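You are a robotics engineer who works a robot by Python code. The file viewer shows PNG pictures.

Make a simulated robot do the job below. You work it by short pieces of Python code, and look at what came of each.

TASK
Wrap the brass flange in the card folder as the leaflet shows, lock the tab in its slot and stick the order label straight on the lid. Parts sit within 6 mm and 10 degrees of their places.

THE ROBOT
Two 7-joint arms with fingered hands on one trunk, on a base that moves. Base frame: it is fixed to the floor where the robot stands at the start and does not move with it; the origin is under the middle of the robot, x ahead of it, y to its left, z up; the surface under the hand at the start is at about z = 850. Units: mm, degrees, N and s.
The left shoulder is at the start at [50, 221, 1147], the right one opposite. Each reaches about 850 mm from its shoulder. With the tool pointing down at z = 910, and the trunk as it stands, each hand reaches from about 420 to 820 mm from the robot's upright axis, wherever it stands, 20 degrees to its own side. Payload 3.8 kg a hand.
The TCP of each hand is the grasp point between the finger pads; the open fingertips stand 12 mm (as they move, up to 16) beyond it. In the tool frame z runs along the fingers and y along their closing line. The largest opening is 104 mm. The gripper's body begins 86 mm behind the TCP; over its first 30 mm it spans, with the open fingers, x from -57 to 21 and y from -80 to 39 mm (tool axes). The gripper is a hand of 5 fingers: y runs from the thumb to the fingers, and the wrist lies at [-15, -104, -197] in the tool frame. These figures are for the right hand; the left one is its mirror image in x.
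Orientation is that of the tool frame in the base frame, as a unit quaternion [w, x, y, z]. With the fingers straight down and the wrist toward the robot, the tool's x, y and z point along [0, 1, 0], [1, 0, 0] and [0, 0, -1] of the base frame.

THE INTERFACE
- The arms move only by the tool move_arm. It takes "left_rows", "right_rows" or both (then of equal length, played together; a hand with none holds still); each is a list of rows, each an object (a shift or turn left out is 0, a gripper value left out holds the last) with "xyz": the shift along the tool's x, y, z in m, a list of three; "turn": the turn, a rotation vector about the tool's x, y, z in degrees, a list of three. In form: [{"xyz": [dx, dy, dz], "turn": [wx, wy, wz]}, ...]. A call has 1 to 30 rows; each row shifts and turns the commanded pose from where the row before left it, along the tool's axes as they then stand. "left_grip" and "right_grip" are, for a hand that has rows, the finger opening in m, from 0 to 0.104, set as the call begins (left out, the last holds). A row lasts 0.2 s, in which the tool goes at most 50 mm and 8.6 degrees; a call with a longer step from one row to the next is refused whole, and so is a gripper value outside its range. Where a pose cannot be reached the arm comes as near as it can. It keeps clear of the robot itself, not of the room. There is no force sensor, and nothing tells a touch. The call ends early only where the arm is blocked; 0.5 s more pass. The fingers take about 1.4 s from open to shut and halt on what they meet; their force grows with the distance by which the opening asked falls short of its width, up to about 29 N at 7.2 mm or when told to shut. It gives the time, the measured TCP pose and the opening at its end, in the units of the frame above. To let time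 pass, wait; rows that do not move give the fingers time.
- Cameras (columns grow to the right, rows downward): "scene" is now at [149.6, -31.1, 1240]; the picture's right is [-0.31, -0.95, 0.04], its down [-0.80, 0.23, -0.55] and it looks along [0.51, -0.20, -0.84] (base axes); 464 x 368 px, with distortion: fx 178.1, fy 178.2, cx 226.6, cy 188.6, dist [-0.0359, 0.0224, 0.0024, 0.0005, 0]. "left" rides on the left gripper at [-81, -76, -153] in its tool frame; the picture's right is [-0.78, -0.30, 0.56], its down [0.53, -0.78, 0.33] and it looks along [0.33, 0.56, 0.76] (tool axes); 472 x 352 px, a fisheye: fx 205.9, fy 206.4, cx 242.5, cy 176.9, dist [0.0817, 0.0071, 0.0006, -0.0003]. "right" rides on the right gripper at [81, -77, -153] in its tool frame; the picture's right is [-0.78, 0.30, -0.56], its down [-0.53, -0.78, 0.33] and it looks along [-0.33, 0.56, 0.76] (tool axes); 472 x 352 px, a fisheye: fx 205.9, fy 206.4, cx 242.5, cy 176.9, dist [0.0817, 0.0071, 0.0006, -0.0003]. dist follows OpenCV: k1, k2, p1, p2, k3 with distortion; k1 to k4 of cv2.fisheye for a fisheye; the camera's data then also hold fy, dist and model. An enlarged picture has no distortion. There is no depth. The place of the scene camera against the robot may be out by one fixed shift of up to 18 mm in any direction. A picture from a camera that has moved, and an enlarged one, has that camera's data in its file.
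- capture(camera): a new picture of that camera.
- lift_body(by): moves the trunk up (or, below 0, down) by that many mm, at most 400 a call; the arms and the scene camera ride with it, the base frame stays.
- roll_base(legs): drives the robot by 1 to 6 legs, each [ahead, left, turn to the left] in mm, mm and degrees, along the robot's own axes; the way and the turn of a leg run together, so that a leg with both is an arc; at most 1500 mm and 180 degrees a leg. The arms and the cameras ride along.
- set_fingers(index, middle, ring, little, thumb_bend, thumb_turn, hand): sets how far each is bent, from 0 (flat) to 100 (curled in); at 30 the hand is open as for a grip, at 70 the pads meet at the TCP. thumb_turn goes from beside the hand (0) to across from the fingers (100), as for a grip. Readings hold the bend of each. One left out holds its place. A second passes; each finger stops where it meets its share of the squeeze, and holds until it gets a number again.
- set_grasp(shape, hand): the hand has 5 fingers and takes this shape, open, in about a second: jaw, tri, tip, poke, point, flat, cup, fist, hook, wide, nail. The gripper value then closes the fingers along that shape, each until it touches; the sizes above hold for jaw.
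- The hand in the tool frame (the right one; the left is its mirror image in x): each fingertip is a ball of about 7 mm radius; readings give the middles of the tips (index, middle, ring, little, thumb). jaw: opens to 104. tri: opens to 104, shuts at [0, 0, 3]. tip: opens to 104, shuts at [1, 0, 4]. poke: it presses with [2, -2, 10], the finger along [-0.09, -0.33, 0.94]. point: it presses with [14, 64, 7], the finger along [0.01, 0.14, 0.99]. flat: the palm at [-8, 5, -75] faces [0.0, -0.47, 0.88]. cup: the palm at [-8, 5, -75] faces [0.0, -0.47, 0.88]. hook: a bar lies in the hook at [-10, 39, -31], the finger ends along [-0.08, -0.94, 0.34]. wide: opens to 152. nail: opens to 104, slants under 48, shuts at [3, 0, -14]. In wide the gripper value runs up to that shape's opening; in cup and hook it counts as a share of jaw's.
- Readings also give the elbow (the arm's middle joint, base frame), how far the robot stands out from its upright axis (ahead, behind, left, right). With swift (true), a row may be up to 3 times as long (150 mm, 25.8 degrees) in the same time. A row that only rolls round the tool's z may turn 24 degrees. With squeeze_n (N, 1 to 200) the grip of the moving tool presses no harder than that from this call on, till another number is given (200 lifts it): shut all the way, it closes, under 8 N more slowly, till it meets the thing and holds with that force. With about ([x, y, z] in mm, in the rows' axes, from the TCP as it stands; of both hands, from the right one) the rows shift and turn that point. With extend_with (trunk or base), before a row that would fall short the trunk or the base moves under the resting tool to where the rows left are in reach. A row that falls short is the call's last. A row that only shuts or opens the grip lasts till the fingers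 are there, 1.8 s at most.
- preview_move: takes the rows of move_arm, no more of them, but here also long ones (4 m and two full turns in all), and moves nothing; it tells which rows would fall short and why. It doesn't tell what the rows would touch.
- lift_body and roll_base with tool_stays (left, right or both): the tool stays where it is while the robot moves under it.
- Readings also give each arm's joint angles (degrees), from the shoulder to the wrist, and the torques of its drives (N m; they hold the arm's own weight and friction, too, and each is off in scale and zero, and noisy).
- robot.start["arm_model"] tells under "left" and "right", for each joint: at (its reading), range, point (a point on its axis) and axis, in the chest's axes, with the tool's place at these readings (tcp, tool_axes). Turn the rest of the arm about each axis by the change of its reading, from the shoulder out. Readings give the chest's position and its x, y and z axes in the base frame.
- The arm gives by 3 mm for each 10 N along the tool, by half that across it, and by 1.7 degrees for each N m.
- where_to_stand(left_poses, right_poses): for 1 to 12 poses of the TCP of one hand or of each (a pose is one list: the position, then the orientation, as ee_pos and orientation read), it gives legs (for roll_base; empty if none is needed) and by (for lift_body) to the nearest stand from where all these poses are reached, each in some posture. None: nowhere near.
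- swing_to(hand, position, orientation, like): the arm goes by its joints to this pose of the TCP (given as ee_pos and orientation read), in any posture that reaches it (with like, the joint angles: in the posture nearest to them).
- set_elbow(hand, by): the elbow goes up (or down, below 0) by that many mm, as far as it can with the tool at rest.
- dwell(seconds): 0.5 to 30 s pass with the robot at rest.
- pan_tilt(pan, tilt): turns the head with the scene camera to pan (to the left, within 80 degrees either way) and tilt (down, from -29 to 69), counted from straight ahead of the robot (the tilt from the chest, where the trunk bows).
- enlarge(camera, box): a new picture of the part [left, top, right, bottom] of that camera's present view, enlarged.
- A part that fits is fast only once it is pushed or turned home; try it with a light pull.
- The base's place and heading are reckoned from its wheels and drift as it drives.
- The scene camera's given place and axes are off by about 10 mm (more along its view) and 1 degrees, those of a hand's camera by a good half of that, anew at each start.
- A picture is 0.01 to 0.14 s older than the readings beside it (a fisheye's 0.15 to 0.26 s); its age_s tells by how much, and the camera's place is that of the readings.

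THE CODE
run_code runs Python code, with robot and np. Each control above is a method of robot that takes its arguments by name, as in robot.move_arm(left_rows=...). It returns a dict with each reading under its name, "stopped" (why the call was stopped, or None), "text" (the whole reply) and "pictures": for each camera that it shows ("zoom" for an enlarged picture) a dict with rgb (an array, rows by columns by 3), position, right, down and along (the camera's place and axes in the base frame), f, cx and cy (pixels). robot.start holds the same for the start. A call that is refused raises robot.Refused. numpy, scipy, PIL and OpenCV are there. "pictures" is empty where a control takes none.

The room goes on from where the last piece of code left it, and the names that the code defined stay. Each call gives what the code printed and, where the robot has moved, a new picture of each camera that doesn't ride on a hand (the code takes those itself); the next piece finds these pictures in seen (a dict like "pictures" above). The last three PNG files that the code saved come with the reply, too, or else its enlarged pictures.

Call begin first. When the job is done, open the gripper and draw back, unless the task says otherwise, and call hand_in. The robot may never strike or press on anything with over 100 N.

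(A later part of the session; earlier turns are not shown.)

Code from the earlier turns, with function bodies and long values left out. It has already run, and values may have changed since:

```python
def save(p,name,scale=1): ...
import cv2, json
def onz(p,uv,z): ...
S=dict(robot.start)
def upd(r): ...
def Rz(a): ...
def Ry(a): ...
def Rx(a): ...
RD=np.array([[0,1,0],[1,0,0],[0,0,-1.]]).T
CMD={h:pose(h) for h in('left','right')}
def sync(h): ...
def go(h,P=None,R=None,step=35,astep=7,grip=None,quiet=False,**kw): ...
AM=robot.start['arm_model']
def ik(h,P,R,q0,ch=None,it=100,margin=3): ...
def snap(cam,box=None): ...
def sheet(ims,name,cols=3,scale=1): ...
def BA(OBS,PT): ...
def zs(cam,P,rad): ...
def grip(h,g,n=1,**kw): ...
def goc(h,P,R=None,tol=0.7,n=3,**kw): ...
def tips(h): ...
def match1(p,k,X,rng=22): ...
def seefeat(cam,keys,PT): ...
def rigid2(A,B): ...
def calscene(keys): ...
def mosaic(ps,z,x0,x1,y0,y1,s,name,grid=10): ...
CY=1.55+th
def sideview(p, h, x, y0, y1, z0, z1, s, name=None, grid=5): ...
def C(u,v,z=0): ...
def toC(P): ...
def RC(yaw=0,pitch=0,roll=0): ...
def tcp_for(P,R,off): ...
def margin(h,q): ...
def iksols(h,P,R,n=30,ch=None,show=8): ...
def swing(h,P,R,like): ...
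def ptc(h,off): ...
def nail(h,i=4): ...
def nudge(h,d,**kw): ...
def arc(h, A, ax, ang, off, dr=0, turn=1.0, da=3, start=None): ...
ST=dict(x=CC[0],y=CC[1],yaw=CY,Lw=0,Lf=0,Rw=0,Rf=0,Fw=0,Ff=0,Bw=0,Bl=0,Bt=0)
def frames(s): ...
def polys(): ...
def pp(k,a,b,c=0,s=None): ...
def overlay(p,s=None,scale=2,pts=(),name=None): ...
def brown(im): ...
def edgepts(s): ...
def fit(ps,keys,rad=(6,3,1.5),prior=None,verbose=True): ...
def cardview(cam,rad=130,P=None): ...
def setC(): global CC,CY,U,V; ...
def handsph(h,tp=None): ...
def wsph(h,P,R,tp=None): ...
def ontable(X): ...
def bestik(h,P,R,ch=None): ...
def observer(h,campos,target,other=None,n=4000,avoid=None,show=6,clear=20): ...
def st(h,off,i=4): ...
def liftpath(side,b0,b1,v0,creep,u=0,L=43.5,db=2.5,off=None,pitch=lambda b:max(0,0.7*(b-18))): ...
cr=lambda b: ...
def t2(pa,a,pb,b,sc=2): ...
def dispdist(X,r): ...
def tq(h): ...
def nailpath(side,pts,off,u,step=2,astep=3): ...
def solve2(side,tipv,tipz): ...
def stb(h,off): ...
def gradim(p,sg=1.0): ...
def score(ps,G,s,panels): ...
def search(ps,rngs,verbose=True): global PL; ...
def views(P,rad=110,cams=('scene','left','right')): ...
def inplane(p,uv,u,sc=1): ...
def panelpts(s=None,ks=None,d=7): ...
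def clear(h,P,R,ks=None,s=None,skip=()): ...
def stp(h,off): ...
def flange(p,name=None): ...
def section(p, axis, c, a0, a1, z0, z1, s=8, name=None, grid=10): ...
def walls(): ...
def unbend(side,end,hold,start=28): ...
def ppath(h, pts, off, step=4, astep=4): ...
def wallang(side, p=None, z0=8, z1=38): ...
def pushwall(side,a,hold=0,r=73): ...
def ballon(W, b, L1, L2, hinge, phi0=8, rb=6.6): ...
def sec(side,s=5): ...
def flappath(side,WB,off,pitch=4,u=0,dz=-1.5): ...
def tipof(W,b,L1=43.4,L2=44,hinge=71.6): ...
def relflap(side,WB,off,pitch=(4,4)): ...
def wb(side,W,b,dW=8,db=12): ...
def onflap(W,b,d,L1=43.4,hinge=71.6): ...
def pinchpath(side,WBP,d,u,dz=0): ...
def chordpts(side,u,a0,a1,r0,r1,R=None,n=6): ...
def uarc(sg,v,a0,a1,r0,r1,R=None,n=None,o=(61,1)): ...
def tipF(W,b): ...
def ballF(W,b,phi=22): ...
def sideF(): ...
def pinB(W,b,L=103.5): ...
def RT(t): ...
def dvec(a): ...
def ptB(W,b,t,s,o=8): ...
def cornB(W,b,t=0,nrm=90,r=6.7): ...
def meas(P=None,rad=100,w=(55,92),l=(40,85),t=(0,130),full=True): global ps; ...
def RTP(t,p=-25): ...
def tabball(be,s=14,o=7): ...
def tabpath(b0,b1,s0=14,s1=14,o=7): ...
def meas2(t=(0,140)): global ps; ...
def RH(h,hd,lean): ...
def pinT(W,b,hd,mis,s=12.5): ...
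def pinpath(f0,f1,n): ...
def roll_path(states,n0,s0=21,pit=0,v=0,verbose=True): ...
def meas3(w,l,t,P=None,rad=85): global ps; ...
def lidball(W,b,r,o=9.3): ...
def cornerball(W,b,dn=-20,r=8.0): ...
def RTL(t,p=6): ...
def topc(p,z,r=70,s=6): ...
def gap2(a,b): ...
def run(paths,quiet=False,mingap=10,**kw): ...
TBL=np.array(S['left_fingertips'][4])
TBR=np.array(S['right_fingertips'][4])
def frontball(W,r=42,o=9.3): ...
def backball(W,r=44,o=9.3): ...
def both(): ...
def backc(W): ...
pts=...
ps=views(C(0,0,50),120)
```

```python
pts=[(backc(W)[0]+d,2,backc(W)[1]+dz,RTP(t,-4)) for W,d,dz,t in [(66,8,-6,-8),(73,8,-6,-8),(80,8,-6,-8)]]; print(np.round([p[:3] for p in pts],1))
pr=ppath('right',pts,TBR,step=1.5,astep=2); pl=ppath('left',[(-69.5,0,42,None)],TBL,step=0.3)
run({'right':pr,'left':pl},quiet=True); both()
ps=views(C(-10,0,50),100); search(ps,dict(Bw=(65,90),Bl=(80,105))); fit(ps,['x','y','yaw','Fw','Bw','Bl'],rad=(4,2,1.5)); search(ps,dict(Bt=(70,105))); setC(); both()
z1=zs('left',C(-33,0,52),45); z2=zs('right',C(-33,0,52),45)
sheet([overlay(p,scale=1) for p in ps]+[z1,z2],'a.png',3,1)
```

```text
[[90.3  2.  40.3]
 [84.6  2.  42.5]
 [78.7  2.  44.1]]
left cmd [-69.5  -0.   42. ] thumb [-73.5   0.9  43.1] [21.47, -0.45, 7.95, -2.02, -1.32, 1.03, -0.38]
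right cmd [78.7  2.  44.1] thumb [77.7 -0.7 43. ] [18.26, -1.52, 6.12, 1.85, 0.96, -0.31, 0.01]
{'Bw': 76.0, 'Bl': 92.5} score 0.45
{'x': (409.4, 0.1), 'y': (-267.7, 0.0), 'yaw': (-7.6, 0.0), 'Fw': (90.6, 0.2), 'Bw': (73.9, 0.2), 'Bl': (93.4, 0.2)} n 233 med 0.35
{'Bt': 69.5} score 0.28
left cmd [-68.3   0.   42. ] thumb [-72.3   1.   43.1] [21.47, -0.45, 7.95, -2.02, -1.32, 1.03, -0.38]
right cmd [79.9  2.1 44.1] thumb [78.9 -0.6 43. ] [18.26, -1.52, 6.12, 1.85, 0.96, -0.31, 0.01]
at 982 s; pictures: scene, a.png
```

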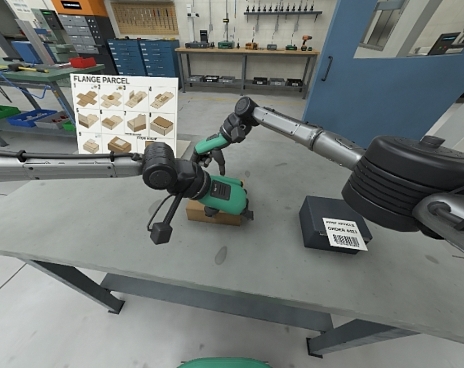

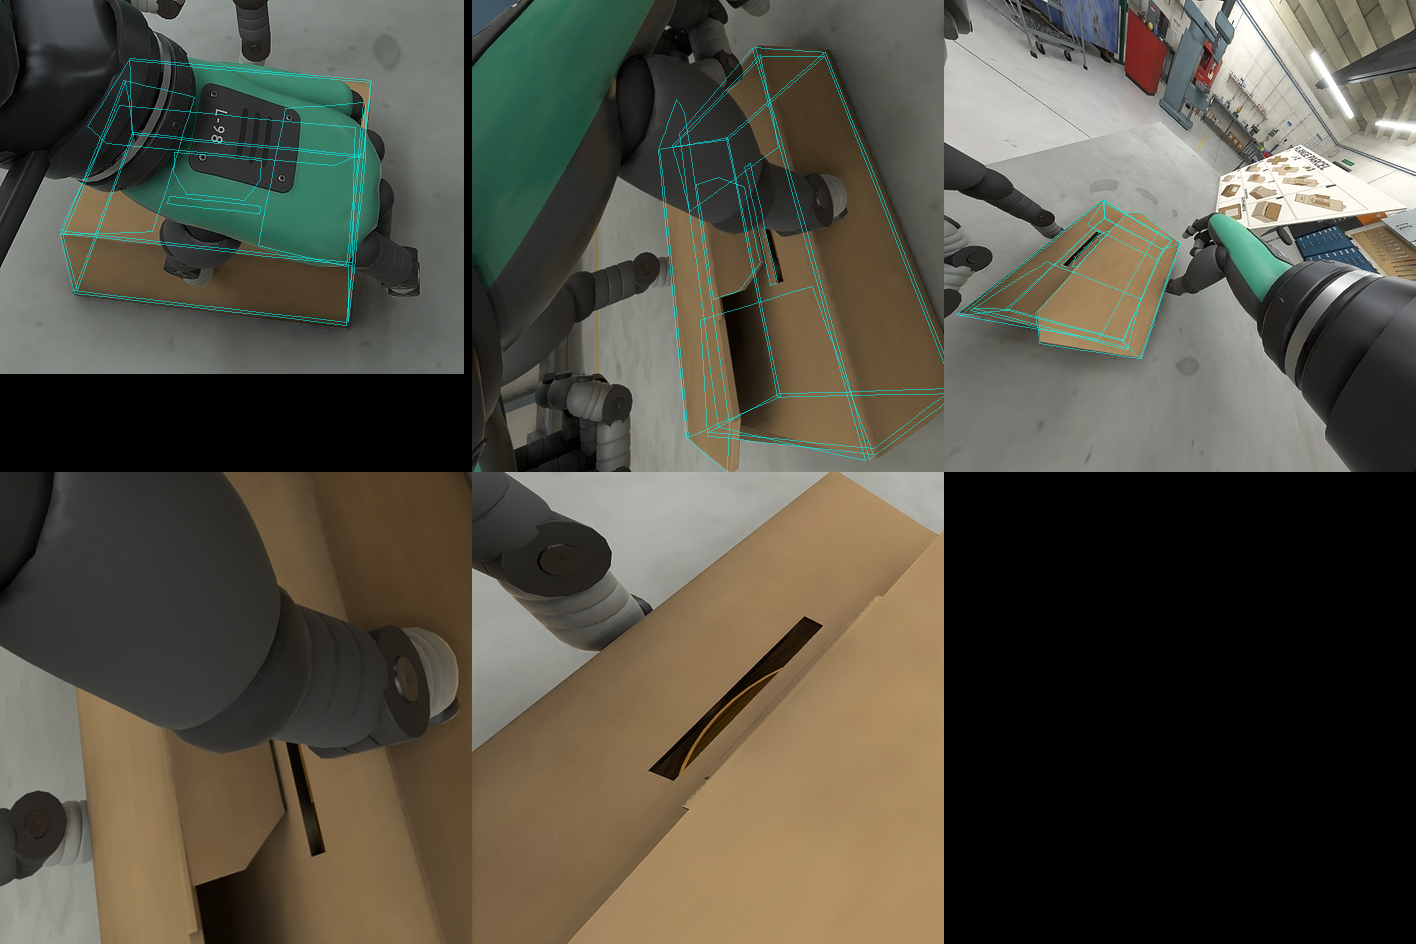

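```python
ims=[]
for u in (74,69.5):
    run({'right':ppath('right',[(u,2,44.5,None)],TBR,step=1)},quiet=True); both()
    ims+=[zs('left',C(-33,10,55),45),zs('right',C(-33,0,52),45),zs('left',C(0,40,40),100)]
sheet(ims,'a.png',3,1)
```

```text
left cmd [-68.3   0.   42. ] thumb [-68.6   1.5  43.2] [21.59, -0.31, 7.96, -1.84, -1.37, 1.34, -0.43]
right cmd [74.   2.  44.5] thumb [74.  -0.6 42.1] [17.47, -1.74, 5.85, 2.1, 0.91, -0.33, 0.0]
left cmd [-68.3   0.   42. ] thumb [-68.5   0.8  41.4] [22.16, -0.14, 8.26, -1.76, -1.19, 1.04, -0.26]
right cmd [69.5  2.  44.5] thumb [68.5  1.5 42.6] [17.46, -1.28, 6.5, 2.25, 0.99, -0.44, 0.05]
at 985 s; pictures: scene, a.png
```

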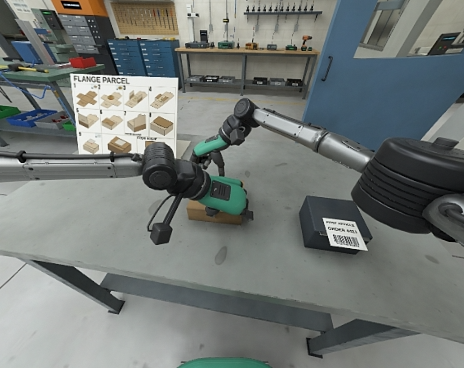

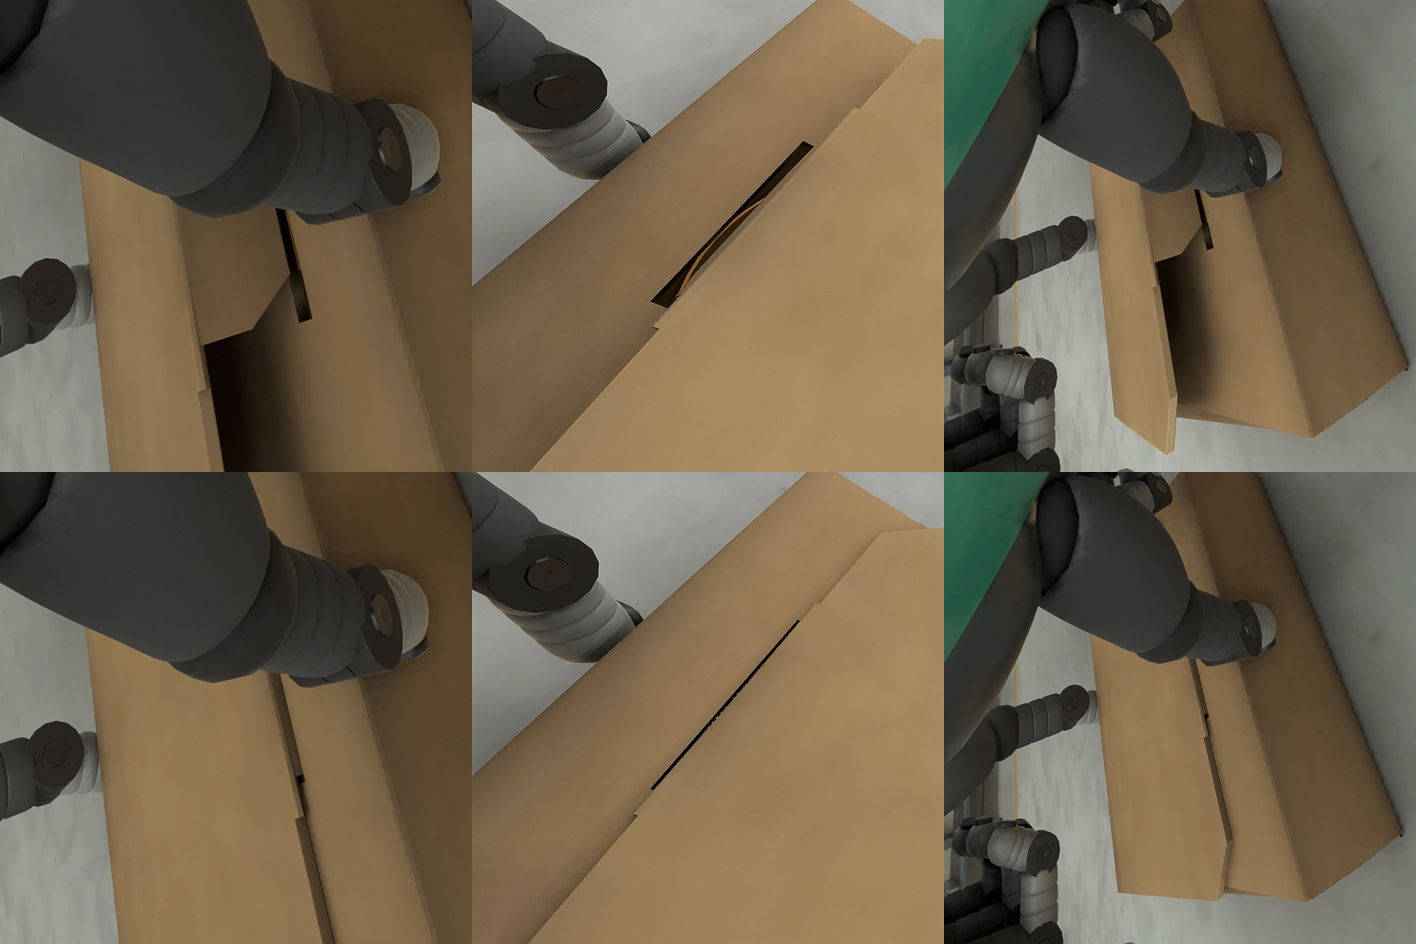

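```python
run({'right':ppath('right',[(72,2,44.5,None),(76,2,44.5,None),(86,2,46,None),(90,2,85,None)],TBR,step=1.5)},quiet=True); both()
ST.update(Bw=89,Bl=91,Bt=88,Fw=90,Ff=90)
ps=views(C(0,0,40),110); fit(ps,['x','y','yaw','Fw','Bw','Bl'],rad=(4,2,1.5)); setC()
sheet([overlay(p,scale=1) for p in ps]+[zs('left',C(-33,10,55),45),zs('right',C(-33,0,52),45),zs('left',C(0,40,40),100)],'a.png',3,1)
```

```text
left cmd [-68.3   0.   42. ] thumb [-67.2   1.8  42. ] [19.8, -0.58, 6.62, 0.6, 0.02, 0.78, 0.02]
right cmd [90.  2. 85.] thumb [87.8 -1.3 81.5] [20.02, -0.74, 5.94, 0.64, 0.5, 0.15, -0.28]
{'x': (411.9, 0.1), 'y': (-268.7, 0.0), 'yaw': (-7.0, 0.0), 'Fw': (91.3, 0.2), 'Bw': (84.6, 0.2), 'Bl': (91.3, 0.2)} n 236 med 0.2
at 994 s; pictures: scene, a.png
```

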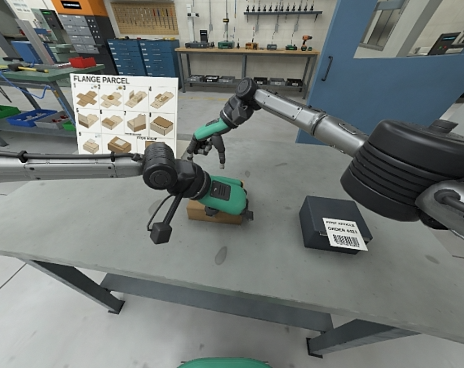

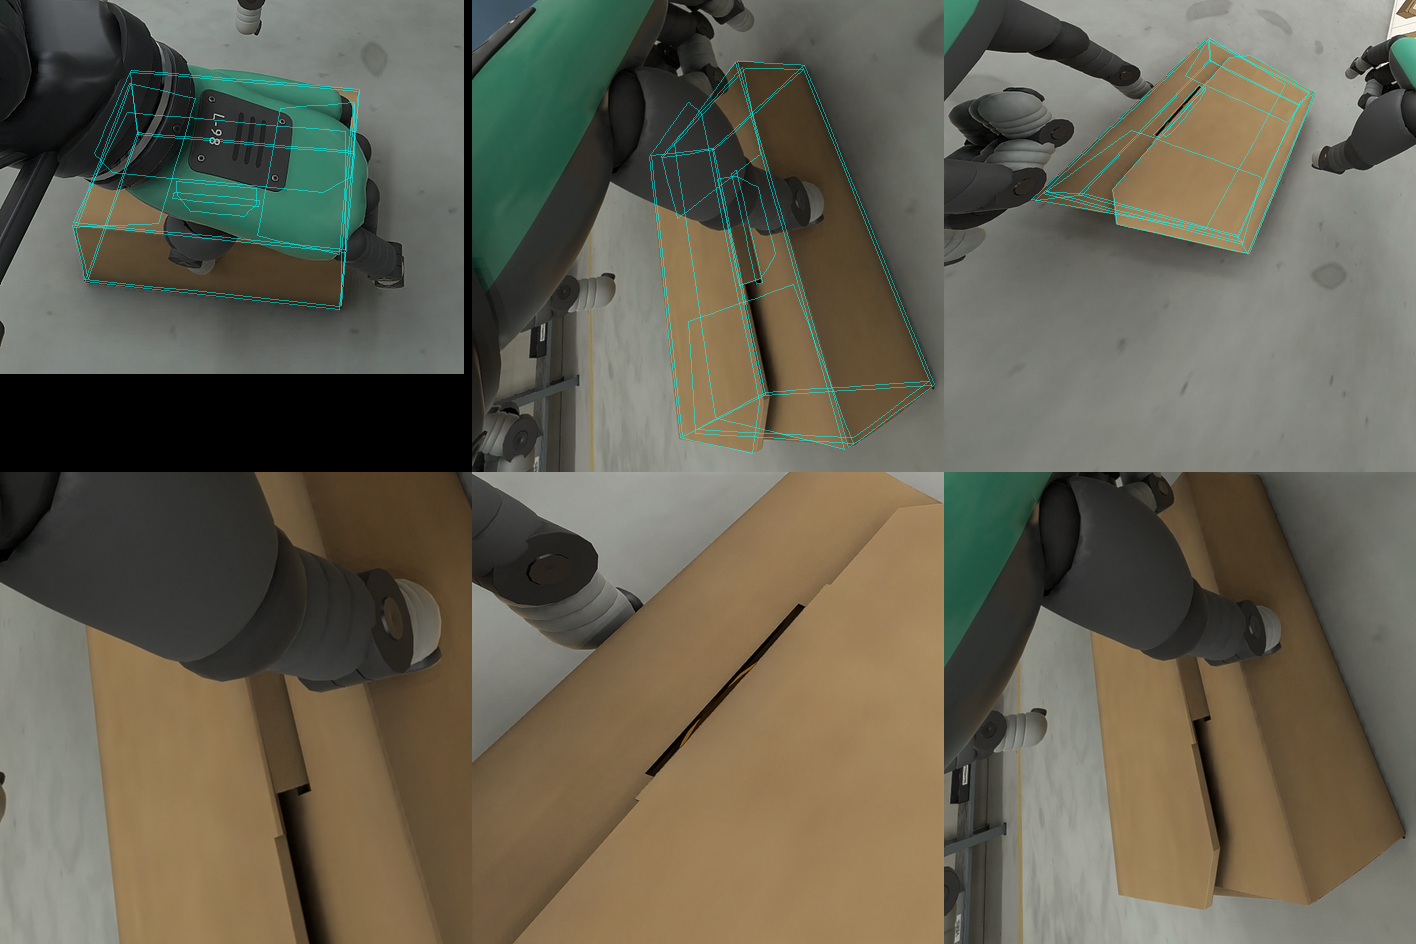

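```python
for u,t in [(-20,-10),(-15,-20),(0,-15),(0,-25)]:
    R=RTP(t,0); P=tcp_for(C(u,0,60),R,TBR); print(u,t,round(gap2(CMD['left'],(P,R))),clear('right',P,R,skip=(-1,-2)),np.round(ik('right',P,R,S['right_joint angles'])[0]))
```

```text
-20 -10 22 {'card': 15, 'i': 27, 'table': 50, 'disp': 209, 'other': 22} [ 85.  18. -79.  73. 104. -66. -32.]
-15 -20 41 {'card': 15, 'i': 27, 'table': 50, 'disp': 208, 'other': 43} [ 84.  12. -75.  58. 109. -75. -36.]
0 -15 45 {'card': 15, 'i': 27, 'table': 50, 'disp': 212, 'other': 45} [ 85.  12. -76.  59. 107. -72. -37.]
0 -25 56 {'card': 15, 'i': 27, 'table': 50, 'disp': 213, 'other': 56} [ 84.   5. -72.  43. 111. -82. -41.]
at 994 s; pictures: none, as the robot has not moved
```

```python
R=RTP(-15,0)
run({'right':ppath('right',[(60,0,90,None),(-17,0,80,R)],TBR,step=8,astep=4)},quiet=True)
run({'right':ppath('right',[(-17,0,68,None),(-17,0,56.5,None)],TBR,step=1.5)},quiet=True); both()
ims=[zs('left',C(-33,10,55),45)]
run({'left':ppath('left',[(-72,0,42,None),(-78,0,42,None),(-95,0,44,None)],TBL,step=1.5)},quiet=True); both()
ims+=[zs('left',C(-33,10,55),45)]
run({'right':ppath('right',[(-17,0,62,None),(-17,0,75,None)],TBR,step=1.5)},quiet=True); both()
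upd(robot.dwell(seconds=2))
ims+=[zs('left',C(-33,10,55),45),zs('left',C(0,40,40),100),zs('right',C(0,-40,40),100),zs('scene',C(0,0,40),100)]
sheet(ims,'a.png',3,1)
```

```text
left cmd [-70.8   1.5  42. ] thumb [-70.7   3.8  41.9] [20.54, -0.8, 7.69, 0.71, -0.09, 0.85, -0.09]
right cmd [-17.    0.   56.5] thumb [-21.2  -1.7  59.5] [11.86, 0.47, 2.81, 0.02, -0.95, 0.27, -0.66]
left cmd [-95.  -0.  44.] thumb [-94.8   0.6  45.7] [18.62, -1.49, 6.88, 1.0, 0.25, 0.73, -0.1]
right cmd [-17.    0.   56.5] thumb [-22.4  -0.9  60.8] [11.72, 0.49, 3.26, -0.95, -1.18, 1.17, -0.83]
left cmd [-95.  -0.  44.] thumb [-93.8   1.6  44.4] [18.63, -1.1, 7.86, 0.58, 0.09, 0.78, -0.08]
right cmd [-17.   0.  75.] thumb [-21.7  -0.9  69.4] [18.17, -0.06, 8.48, 0.56, 0.43, 0.34, -0.22]
at 1011 s; pictures: scene, a.png
```

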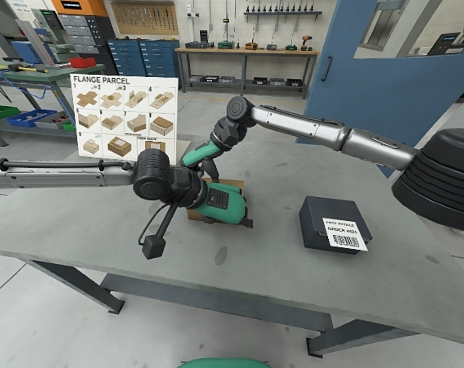

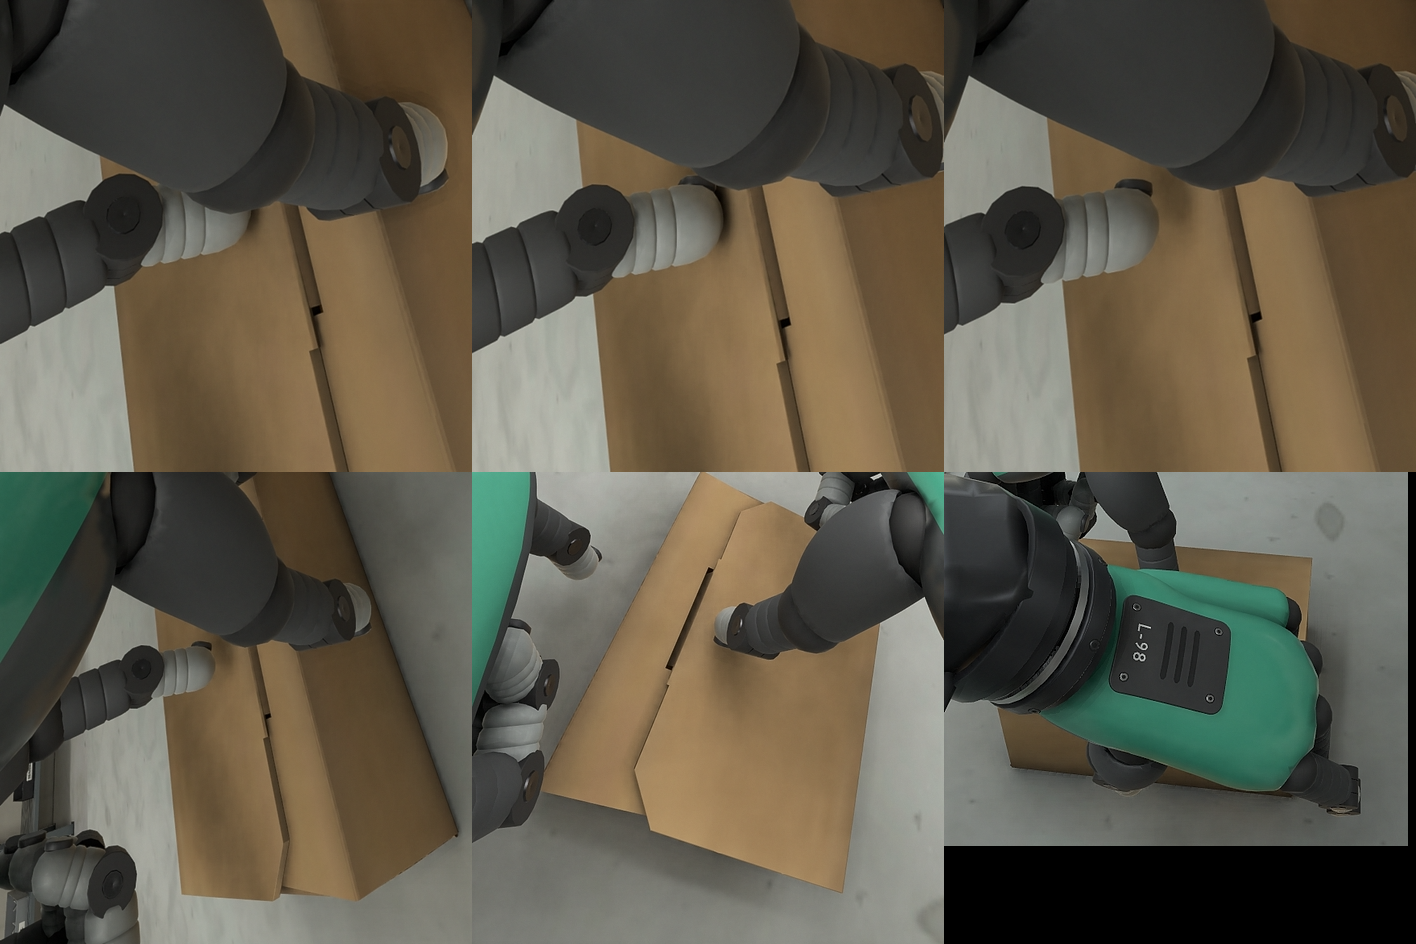

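```python
print(S['right_fingertips'][4],S['left_fingertips'][4])
go('right',C(40,-90,170),RC(80,0),quiet=True)
run({'left':ppath('left',[(-105,0,100,None)],TBL,step=10)},quiet=True); go('left',C(20,190,130),RC(-80,0),quiet=True)
ST.update(Bw=88,Bl=91,Fw=88,Ff=91)
ps=views(C(0,0,35),115); fit(ps,['x','y','yaw','Fw','Ff','Bw','Bl'],rad=(4,2,1.5)); setC()
sheet([overlay(p,scale=1) for p in ps]+[p['rgb'] for p in ps],'a.png',3,1)
pw=snap('scene'); z=snap('scene',[128,122,182,166]); save(z,'b.png',2); z=snap('scene',[66,70,186,166]); save(z,'c.png',2)
```

```text
[0.5, -47.6, 2.6] [0.2, -47.2, 3.4]
{'x': (411.6, 0.1), 'y': (-268.4, 0.0), 'yaw': (-6.7, 0.0), 'Fw': (91.9, 0.3), 'Ff': (85.5, 0.3), 'Bw': (85.4, 0.1), 'Bl': (96.2, 0.2)} n 350 med 0.57
at 1017 s; pictures: scene, a.png, b.png, c.png
```

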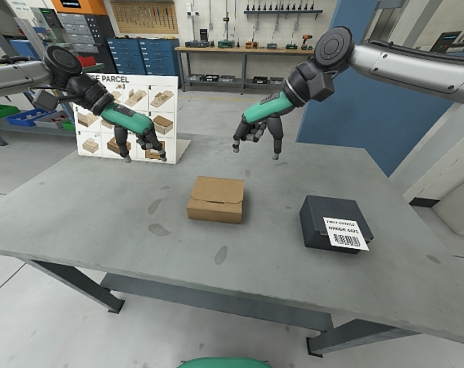

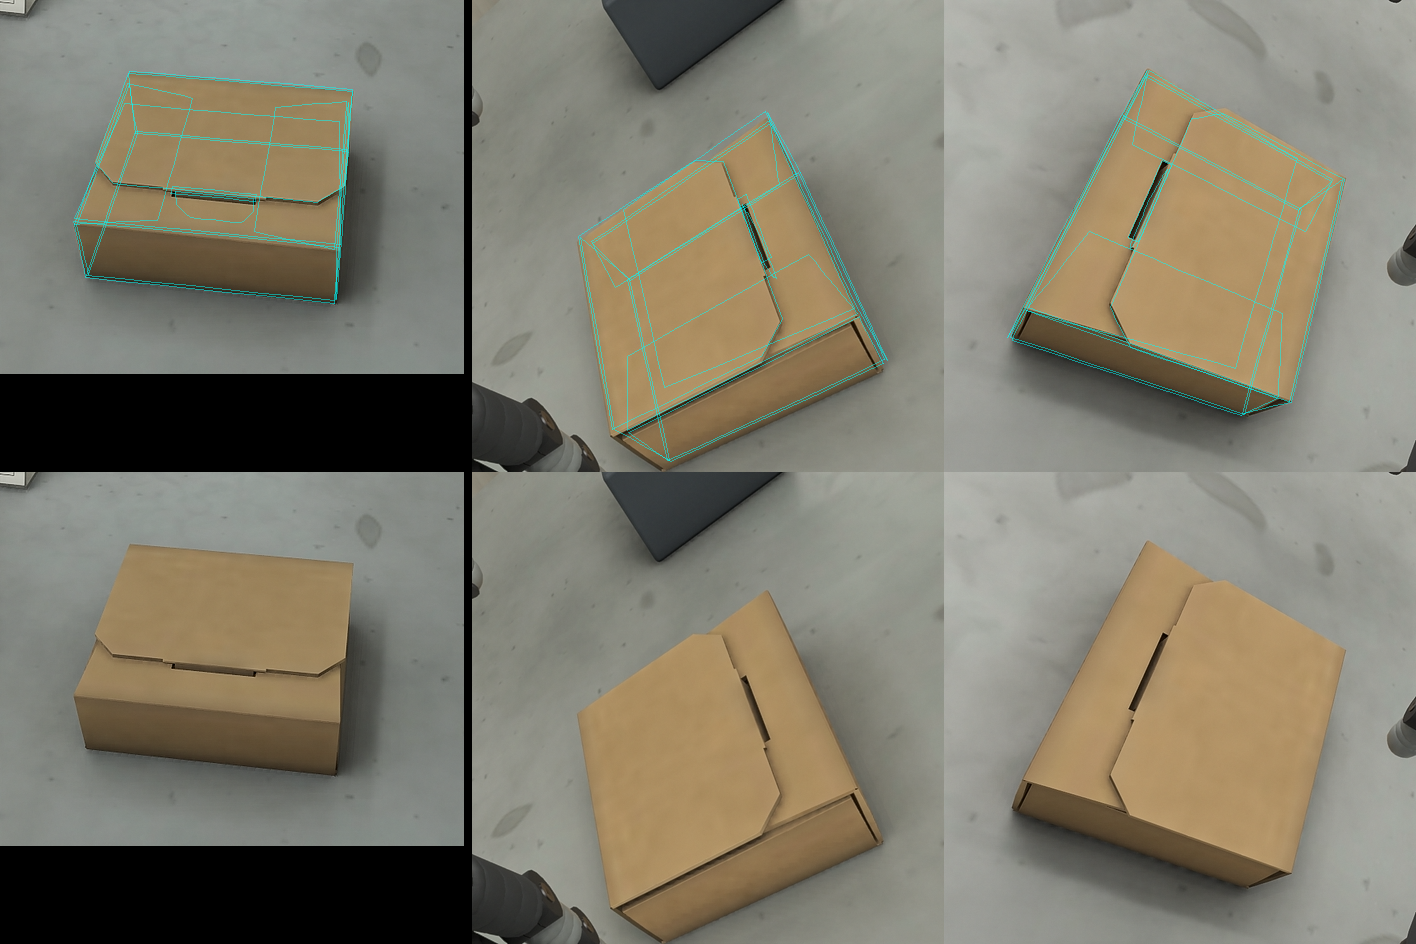

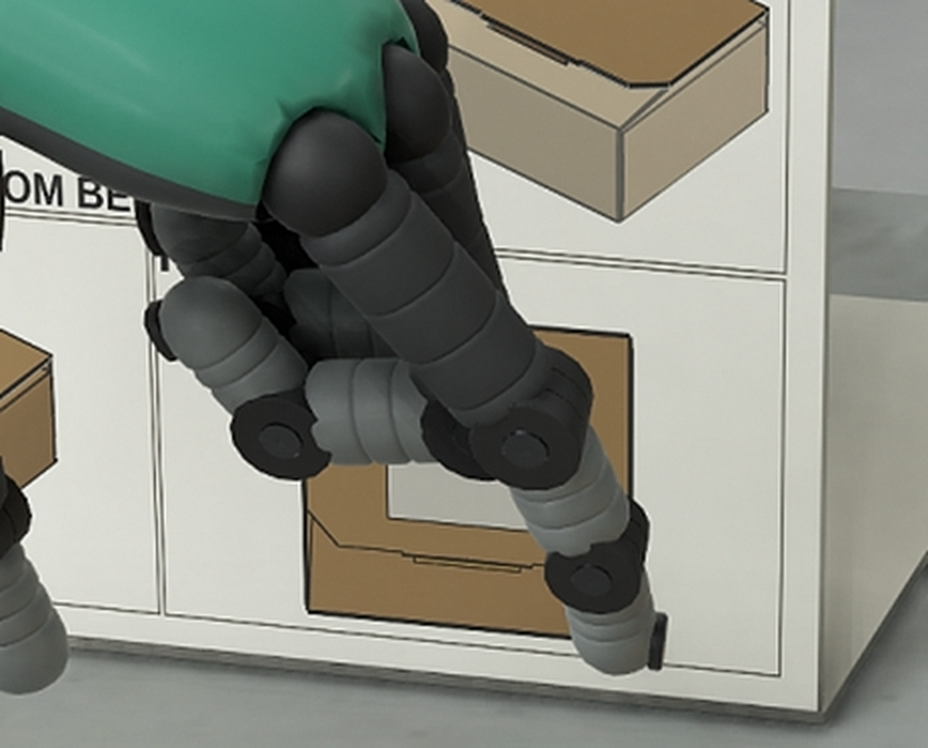

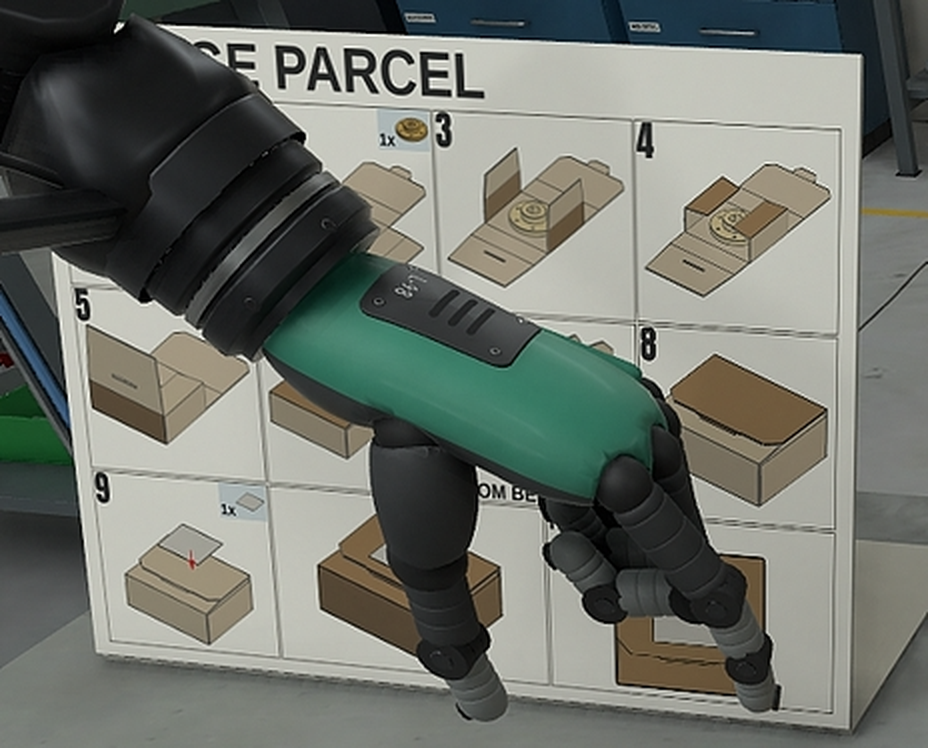

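```python
go('left',C(-20,260,260),RC(-70,0),quiet=True)
z1=snap('scene',[132,128,176,164]); z2=snap('scene',[96,124,144,162]); 
LC=np.array([275,-545,926.])
z3=zs('scene',LC,75); z4=zs('right',LC,75)
sheet([z1,z2,z3,z4],'a.png',2,1.6)
```

```text
at 1018 s; pictures: scene, a.png
```

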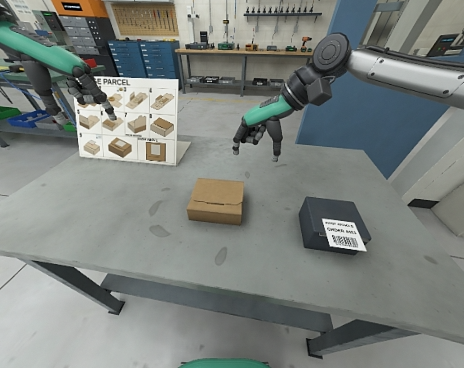

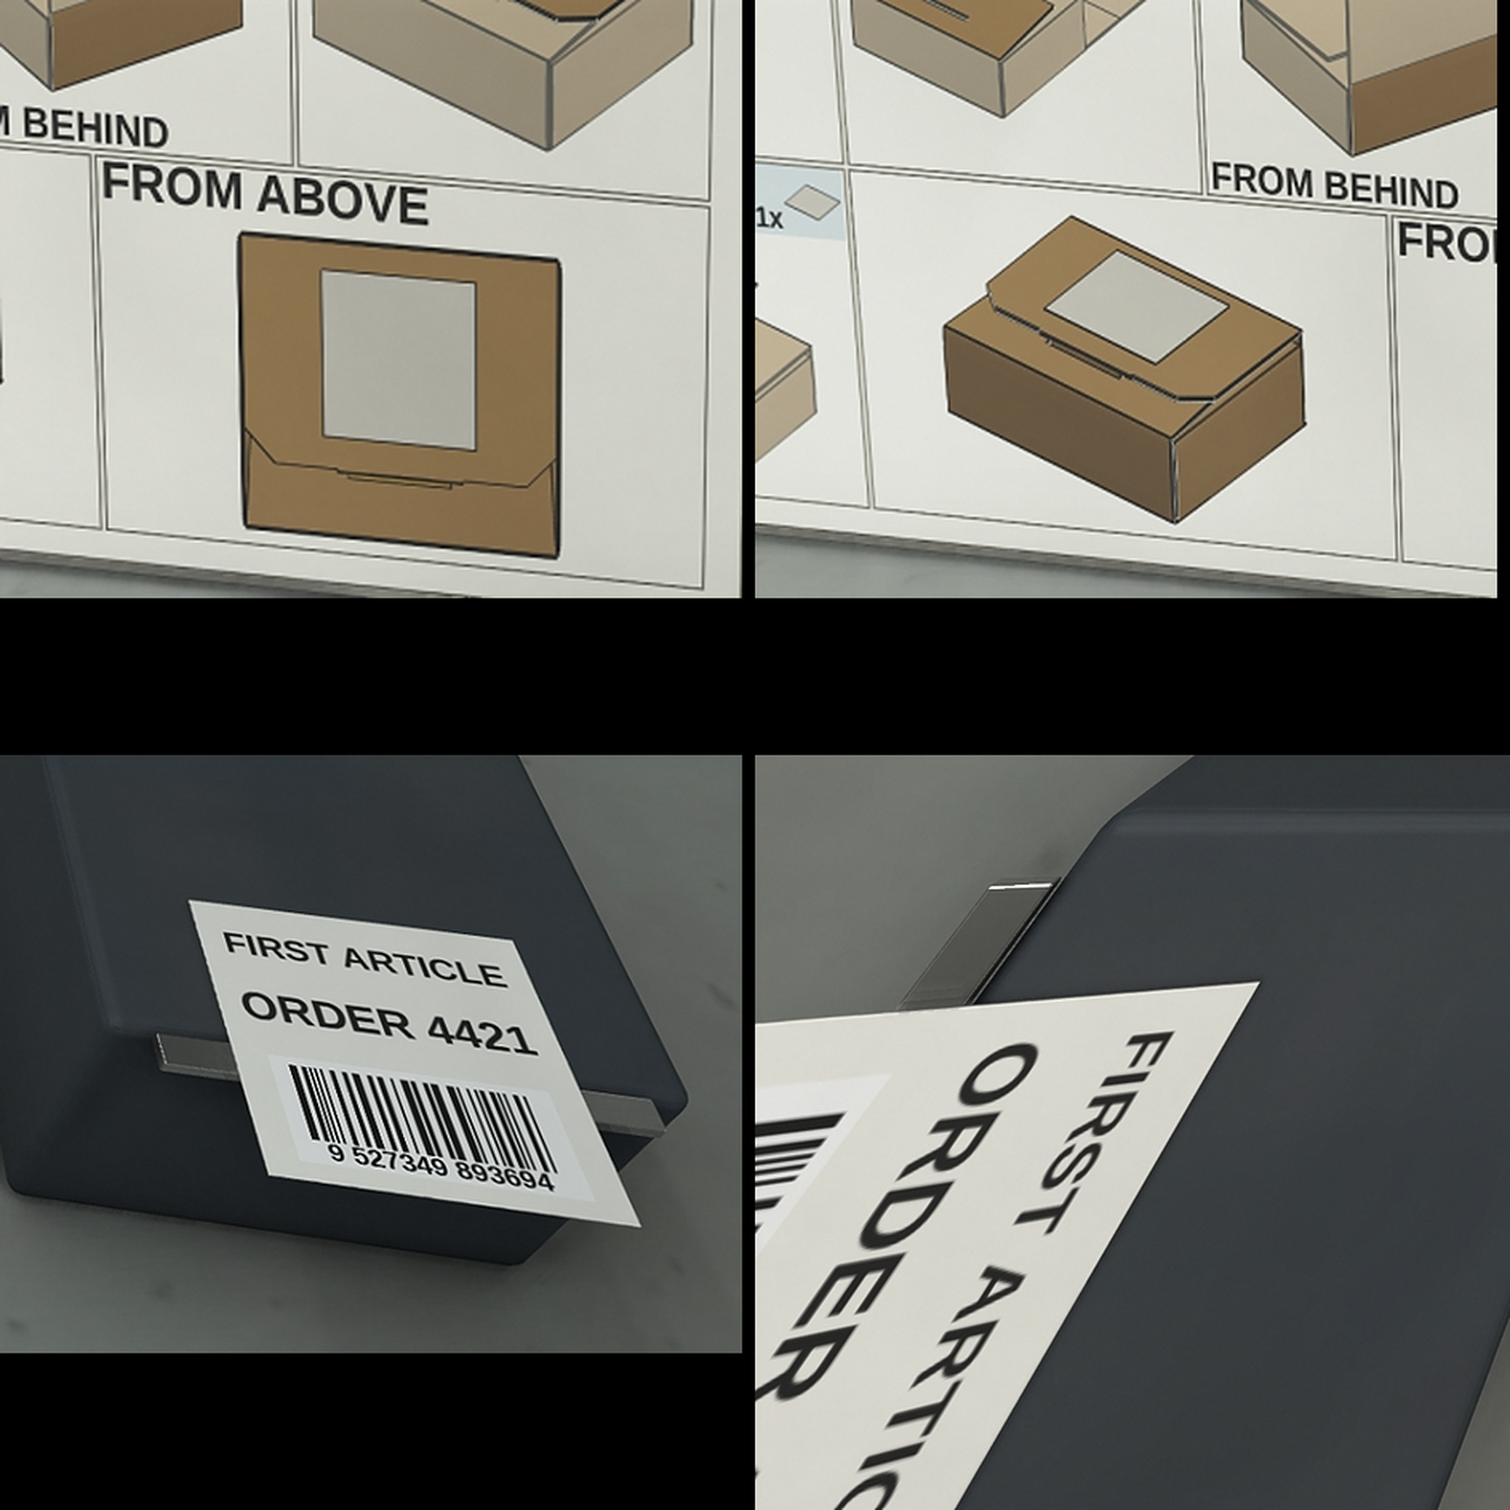

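```python
pl=zs('scene',LC,75); pr=zs('right',LC+[-10,0,0],110)
def quad(p,thr=150):
    g=p['rgb'].min(2); m=(g>thr).astype(np.uint8); m=cv2.morphologyEx(m,cv2.MORPH_CLOSE,np.ones((15,15),np.uint8))
    cs,_=cv2.findContours(m,cv2.RETR_EXTERNAL,cv2.CHAIN_APPROX_NONE); c=max(cs,key=cv2.contourArea); h=cv2.convexHull(c)
    a=cv2.approxPolyDP(h,6,True)[:,0].astype(float); c=c[:,0].astype(float)
    if len(a)!=4: return a
    L=[]
    for i in range(4):
        A,B=a[i],a[(i+1)%4]; d=(B-A)/np.linalg.norm(B-A); n=np.array([-d[1],d[0]]); t=(c-A)@d; k=(np.abs((c-A)@n)<3)&(t>8)&(t<np.linalg.norm(B-A)-8)
        m_=c[k].mean(0); n_=np.linalg.svd(c[k]-m_)[2][1]; n_*=np.sign(n_@(m_-a.mean(0))); L.append((n_,n_@m_+0.5))
    return np.array([np.linalg.solve([L[i-1][0],L[i][0]],[L[i-1][1],L[i][1]]) for i in range(4)])
qa=quad(pl); print(qa); print(np.round(onz(pl,qa,926.),1) if True else 0)
sheet([pl,pr],'a.png',2,1.5)
```

```text
[[117.6  90.3]
 [319.9 115.7]
 [400.3 294.5]
 [167.6 262. ]]
[[ 309.5 -514.6  926. ]
 [ 298.5 -583.6  926. ]
 [ 229.5 -572.9  926. ]
 [ 240.3 -504.   926. ]]
at 1018 s; pictures: a.png
```

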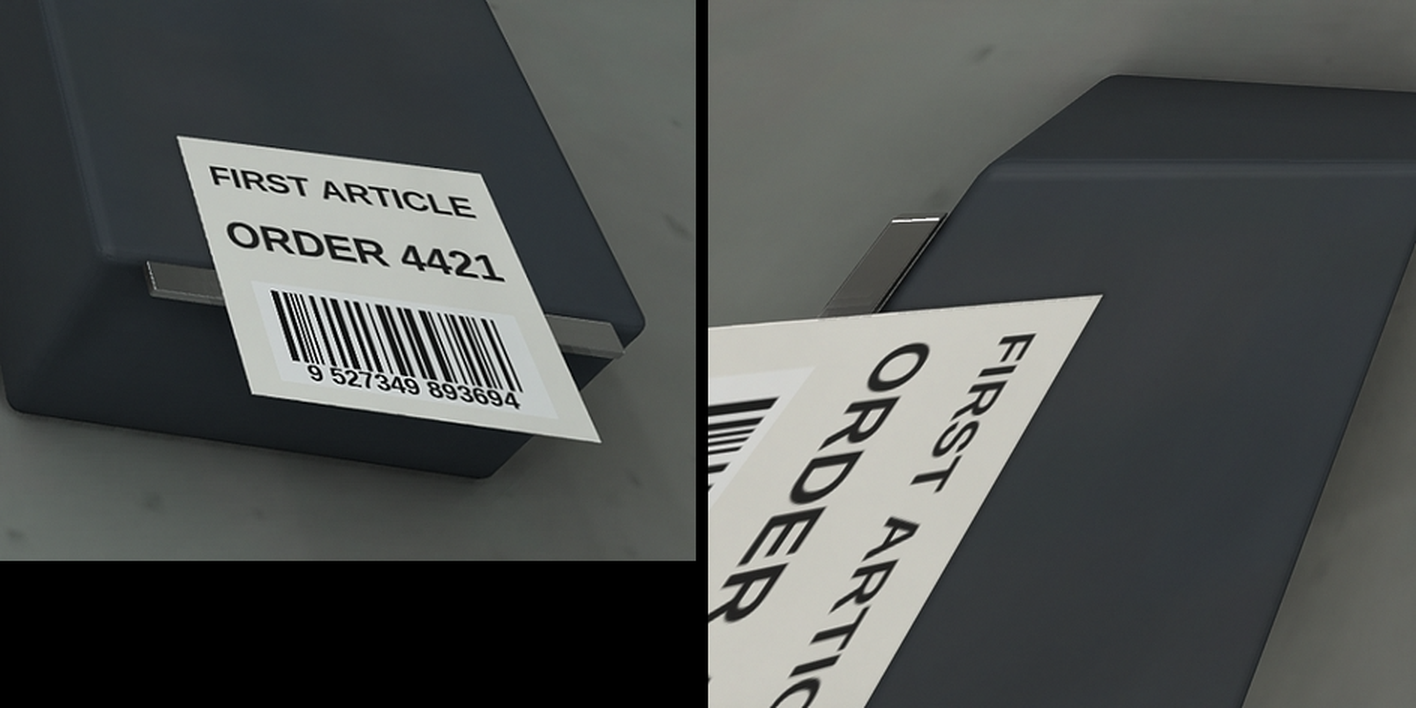

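```python
def RLab(yaw,tau,lean): return Rz(yaw)@RD@Rx(-(90-tau))@Ry(lean)
print(np.round(RLab(0,15,20),2))
for tau,lean in [(15,0),(15,25),(25,25)]:
    print('pick',tau,lean); iksols('right',np.array([250,-542,926.]),RLab(-8.8,tau,lean),n=25,show=3)
for tau,lean in [(30,0),(30,25)]:
    print('place',tau,lean); iksols('right',C(-12,0,72),RLab(CY,tau,lean),n=25,show=3)
print(S['chest position'], AM['right']['range'])
```

```text
[[-0.3  0.3  0.9]
 [ 0.9  0.   0.3]
 [ 0.1  1.  -0.2]]
pick 15 0
[-46.  19.  -3. 135.  45.  41. -39.] m 9 elbow [-273. -604.  966.] wrist [  33. -524.  876.]
[-46.  -1.   3. 135.  12.  32. -11.] m 9 elbow [-286. -506.  957.] wrist [  33. -524.  876.]
[ -2.  74. -59. 135.  88.  92. -62.] m 9 elbow [ -68. -785. 1049.] wrist [  33. -523.  876.]
pick 15 25
[-48.  25.  11. 130.  18.  38.  13.] m 14 elbow [-265. -642.  980.] wrist [  44. -608.  870.]
[-11.  88. -50. 130.  79.  83. -29.] m 14 elbow [ -58. -802. 1116.] wrist [  44. -608.  870.]
[  67.   88. -128.  130.   80.   85.  -29.] m 14 elbow [ -47. -802. 1120.] wrist [  44. -608.  870.]
pick 25 25
[-59.  46.  13. 137.  57.  38. -13.] m 7 elbow [-234. -728. 1047.] wrist [  37. -607.  904.]
[-50.  18.  16. 137.   2.  24.  32.] m 7 elbow [-283. -610.  981.] wrist [  37. -607.  904.]
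[-19.  97. -42. 137.  90.  81. -27.] m 7 elbow [ -38. -803. 1158.] wrist [  37. -607.  904.]
place 30 0
[  32.   16.  -68.  107.  114.   77. -100.] m 37 elbow [  61. -562.  893.] wrist [ 176. -256.  931.]
[ 35.  17. -70. 107. -64. -80.  81.] m 35 elbow [  72. -567.  900.] wrist [ 176. -256.  931.]
[ 57.  20. -91. 107. 132.  96. -88.] m 19 elbow [ 148. -582.  966.] wrist [ 176. -256.  931.]
place 30 25
[  4.  11. -38. 115. 106.  27. -93.] m 29 elbow [ -60. -548.  862.] wrist [ 188. -340.  918.]
[ 39.  34. -73. 115. 119.  60. -74.] m 29 elbow [  74. -648.  935.] wrist [ 188. -340.  918.]
[  74.   33. -109.  115.  134.   81.  -57.] m 29 elbow [ 167. -646. 1038.] wrist [ 188. -340.  918.]
[-107.0, -289.9, 1157.6] [[-66.0, 170.0], [-23.0, 147.0], [-147.0, 147.0], [2.0, 144.0], [-164.0, 164.0], [-115.0, 115.0], [-172.0, 172.0]]
at 1018 s; pictures: none, as the robot has not moved
```

```python
go('right',C(40,-90,230),RC(70,0),quiet=True)
r=upd(robot.roll_base(legs=[[-105,-40,0]])); print(r['stopped']); sync('left'); sync('right'); print(S['chest position'])
ST.update(Bw=88,Bl=92,Fw=88,Ff=91)
ps=views(C(0,0,35),115); fit(ps,['x','y','yaw'],rad=(10,6,3,1.5)); setC()
pl=zs('scene',LC,75); qa=quad(pl); LAB=onz(pl,qa,926.); print(np.round(LAB,1),[round(np.linalg.norm(LAB[i]-LAB[i-1]),1) for i in range(4)])
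for tau,lean in [(15,10),(15,25)]:
    print('pick',tau,lean); iksols('right',np.array([248,-542,926.]),RLab(-8.8,tau,lean),n=25,show=4)
for tau,lean in [(30,10),(30,25)]:
    print('place',tau,lean); iksols('right',C(-12,0,72),RLab(CY,tau,lean),n=25,show=4)
for t in (15,25,35):
    q,e=ik('left',C(45,0,58),RTL(t,0),S['left_joint angles']); print(t,np.round(q),round(e))
sheet([overlay(p,scale=1) for p in ps],'a.png',3,1)
```

```text
None
[-210.5, -331.0, 1154.5]
{'x': (415.0, 0.0), 'y': (-266.4, 0.0), 'yaw': (-6.7, 0.0)} n 372 med 0.56
[[ 311.9 -512.6  926. ]
 [ 301.2 -581.5  926. ]
 [ 232.3 -571.1  926. ]
 [ 243.  -502.   926. ]] [np.float64(69.8), np.float64(69.8), np.float64(69.7), np.float64(69.9)]
pick 15 10
[-23.  12.  -4. 125.  34.  22. -25.] m 19 elbow [-294. -611.  890.] wrist [  31. -558.  875.]
[-17.  40. -18. 125.  75.  44. -53.] m 19 elbow [-243. -732.  930.] wrist [  31. -558.  875.]
[ 10.  64. -53. 125.  94.  70. -56.] m 19 elbow [-146. -805. 1003.] wrist [  31. -558.  875.]
[ 39.  69. -84. 125. 101.  81. -54.] m 19 elbow [ -99. -813. 1037.] wrist [  31. -558.  875.]
pick 15 25
[-22.  25.  -1. 122.  23.  25.   5.] m 22 elbow [-278. -675.  906.] wrist [  42. -608.  870.]
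[-20.  44. -11. 122.  58.  36. -22.] m 22 elbow [-244. -752.  948.] wrist [  42. -608.  870.]
[-22.  11.   5. 122. -13.  24.  35.] m 22 elbow [-287. -612.  887.] wrist [  42. -608.  870.]
[ 42.  75. -87. 122.  91.  72. -34.] m 22 elbow [-110. -826. 1064.] wrist [  42. -608.  870.]
place 30 10
[ 51.  12. -73.  87. -53. -66.  97.] m 35 elbow [  36. -584.  943.] wrist [ 181. -288.  928.]
[ 37.   5. -56.  87. 115.  54. -91.] m 28 elbow [ -12. -554.  902.] wrist [ 181. -288.  928.]
[ 69.  14. -94.  87. 142.  77. -71.] m 22 elbow [  83. -593. 1006.] wrist [ 181. -288.  928.]
[ 28.  -3. -44.  87. -75. -44.  84.] m 20 elbow [ -52. -517.  883.] wrist [ 181. -288.  928.]
place 30 25
[ 55.  21. -78.  90. -54. -55. 114.] m 44 elbow [  42. -628.  962.] wrist [ 191. -338.  918.]
[ 70.  22. -96.  90. 135.  65. -56.] m 29 elbow [  78. -631. 1015.] wrist [ 192. -338.  918.]
[ 22.  -3. -34.  90. -76. -22.  90.] m 20 elbow [ -77. -522.  873.] wrist [ 192. -338.  918.]
15 [ 90.  12. -76.  33. 111. -70. -88.] 0
25 [ 87.  23. -78.  54. 108. -57. -85.] 0
35 [ 85.  30. -81.  67. 104. -45. -84.] 0
at 1021 s; pictures: scene, a.png
```

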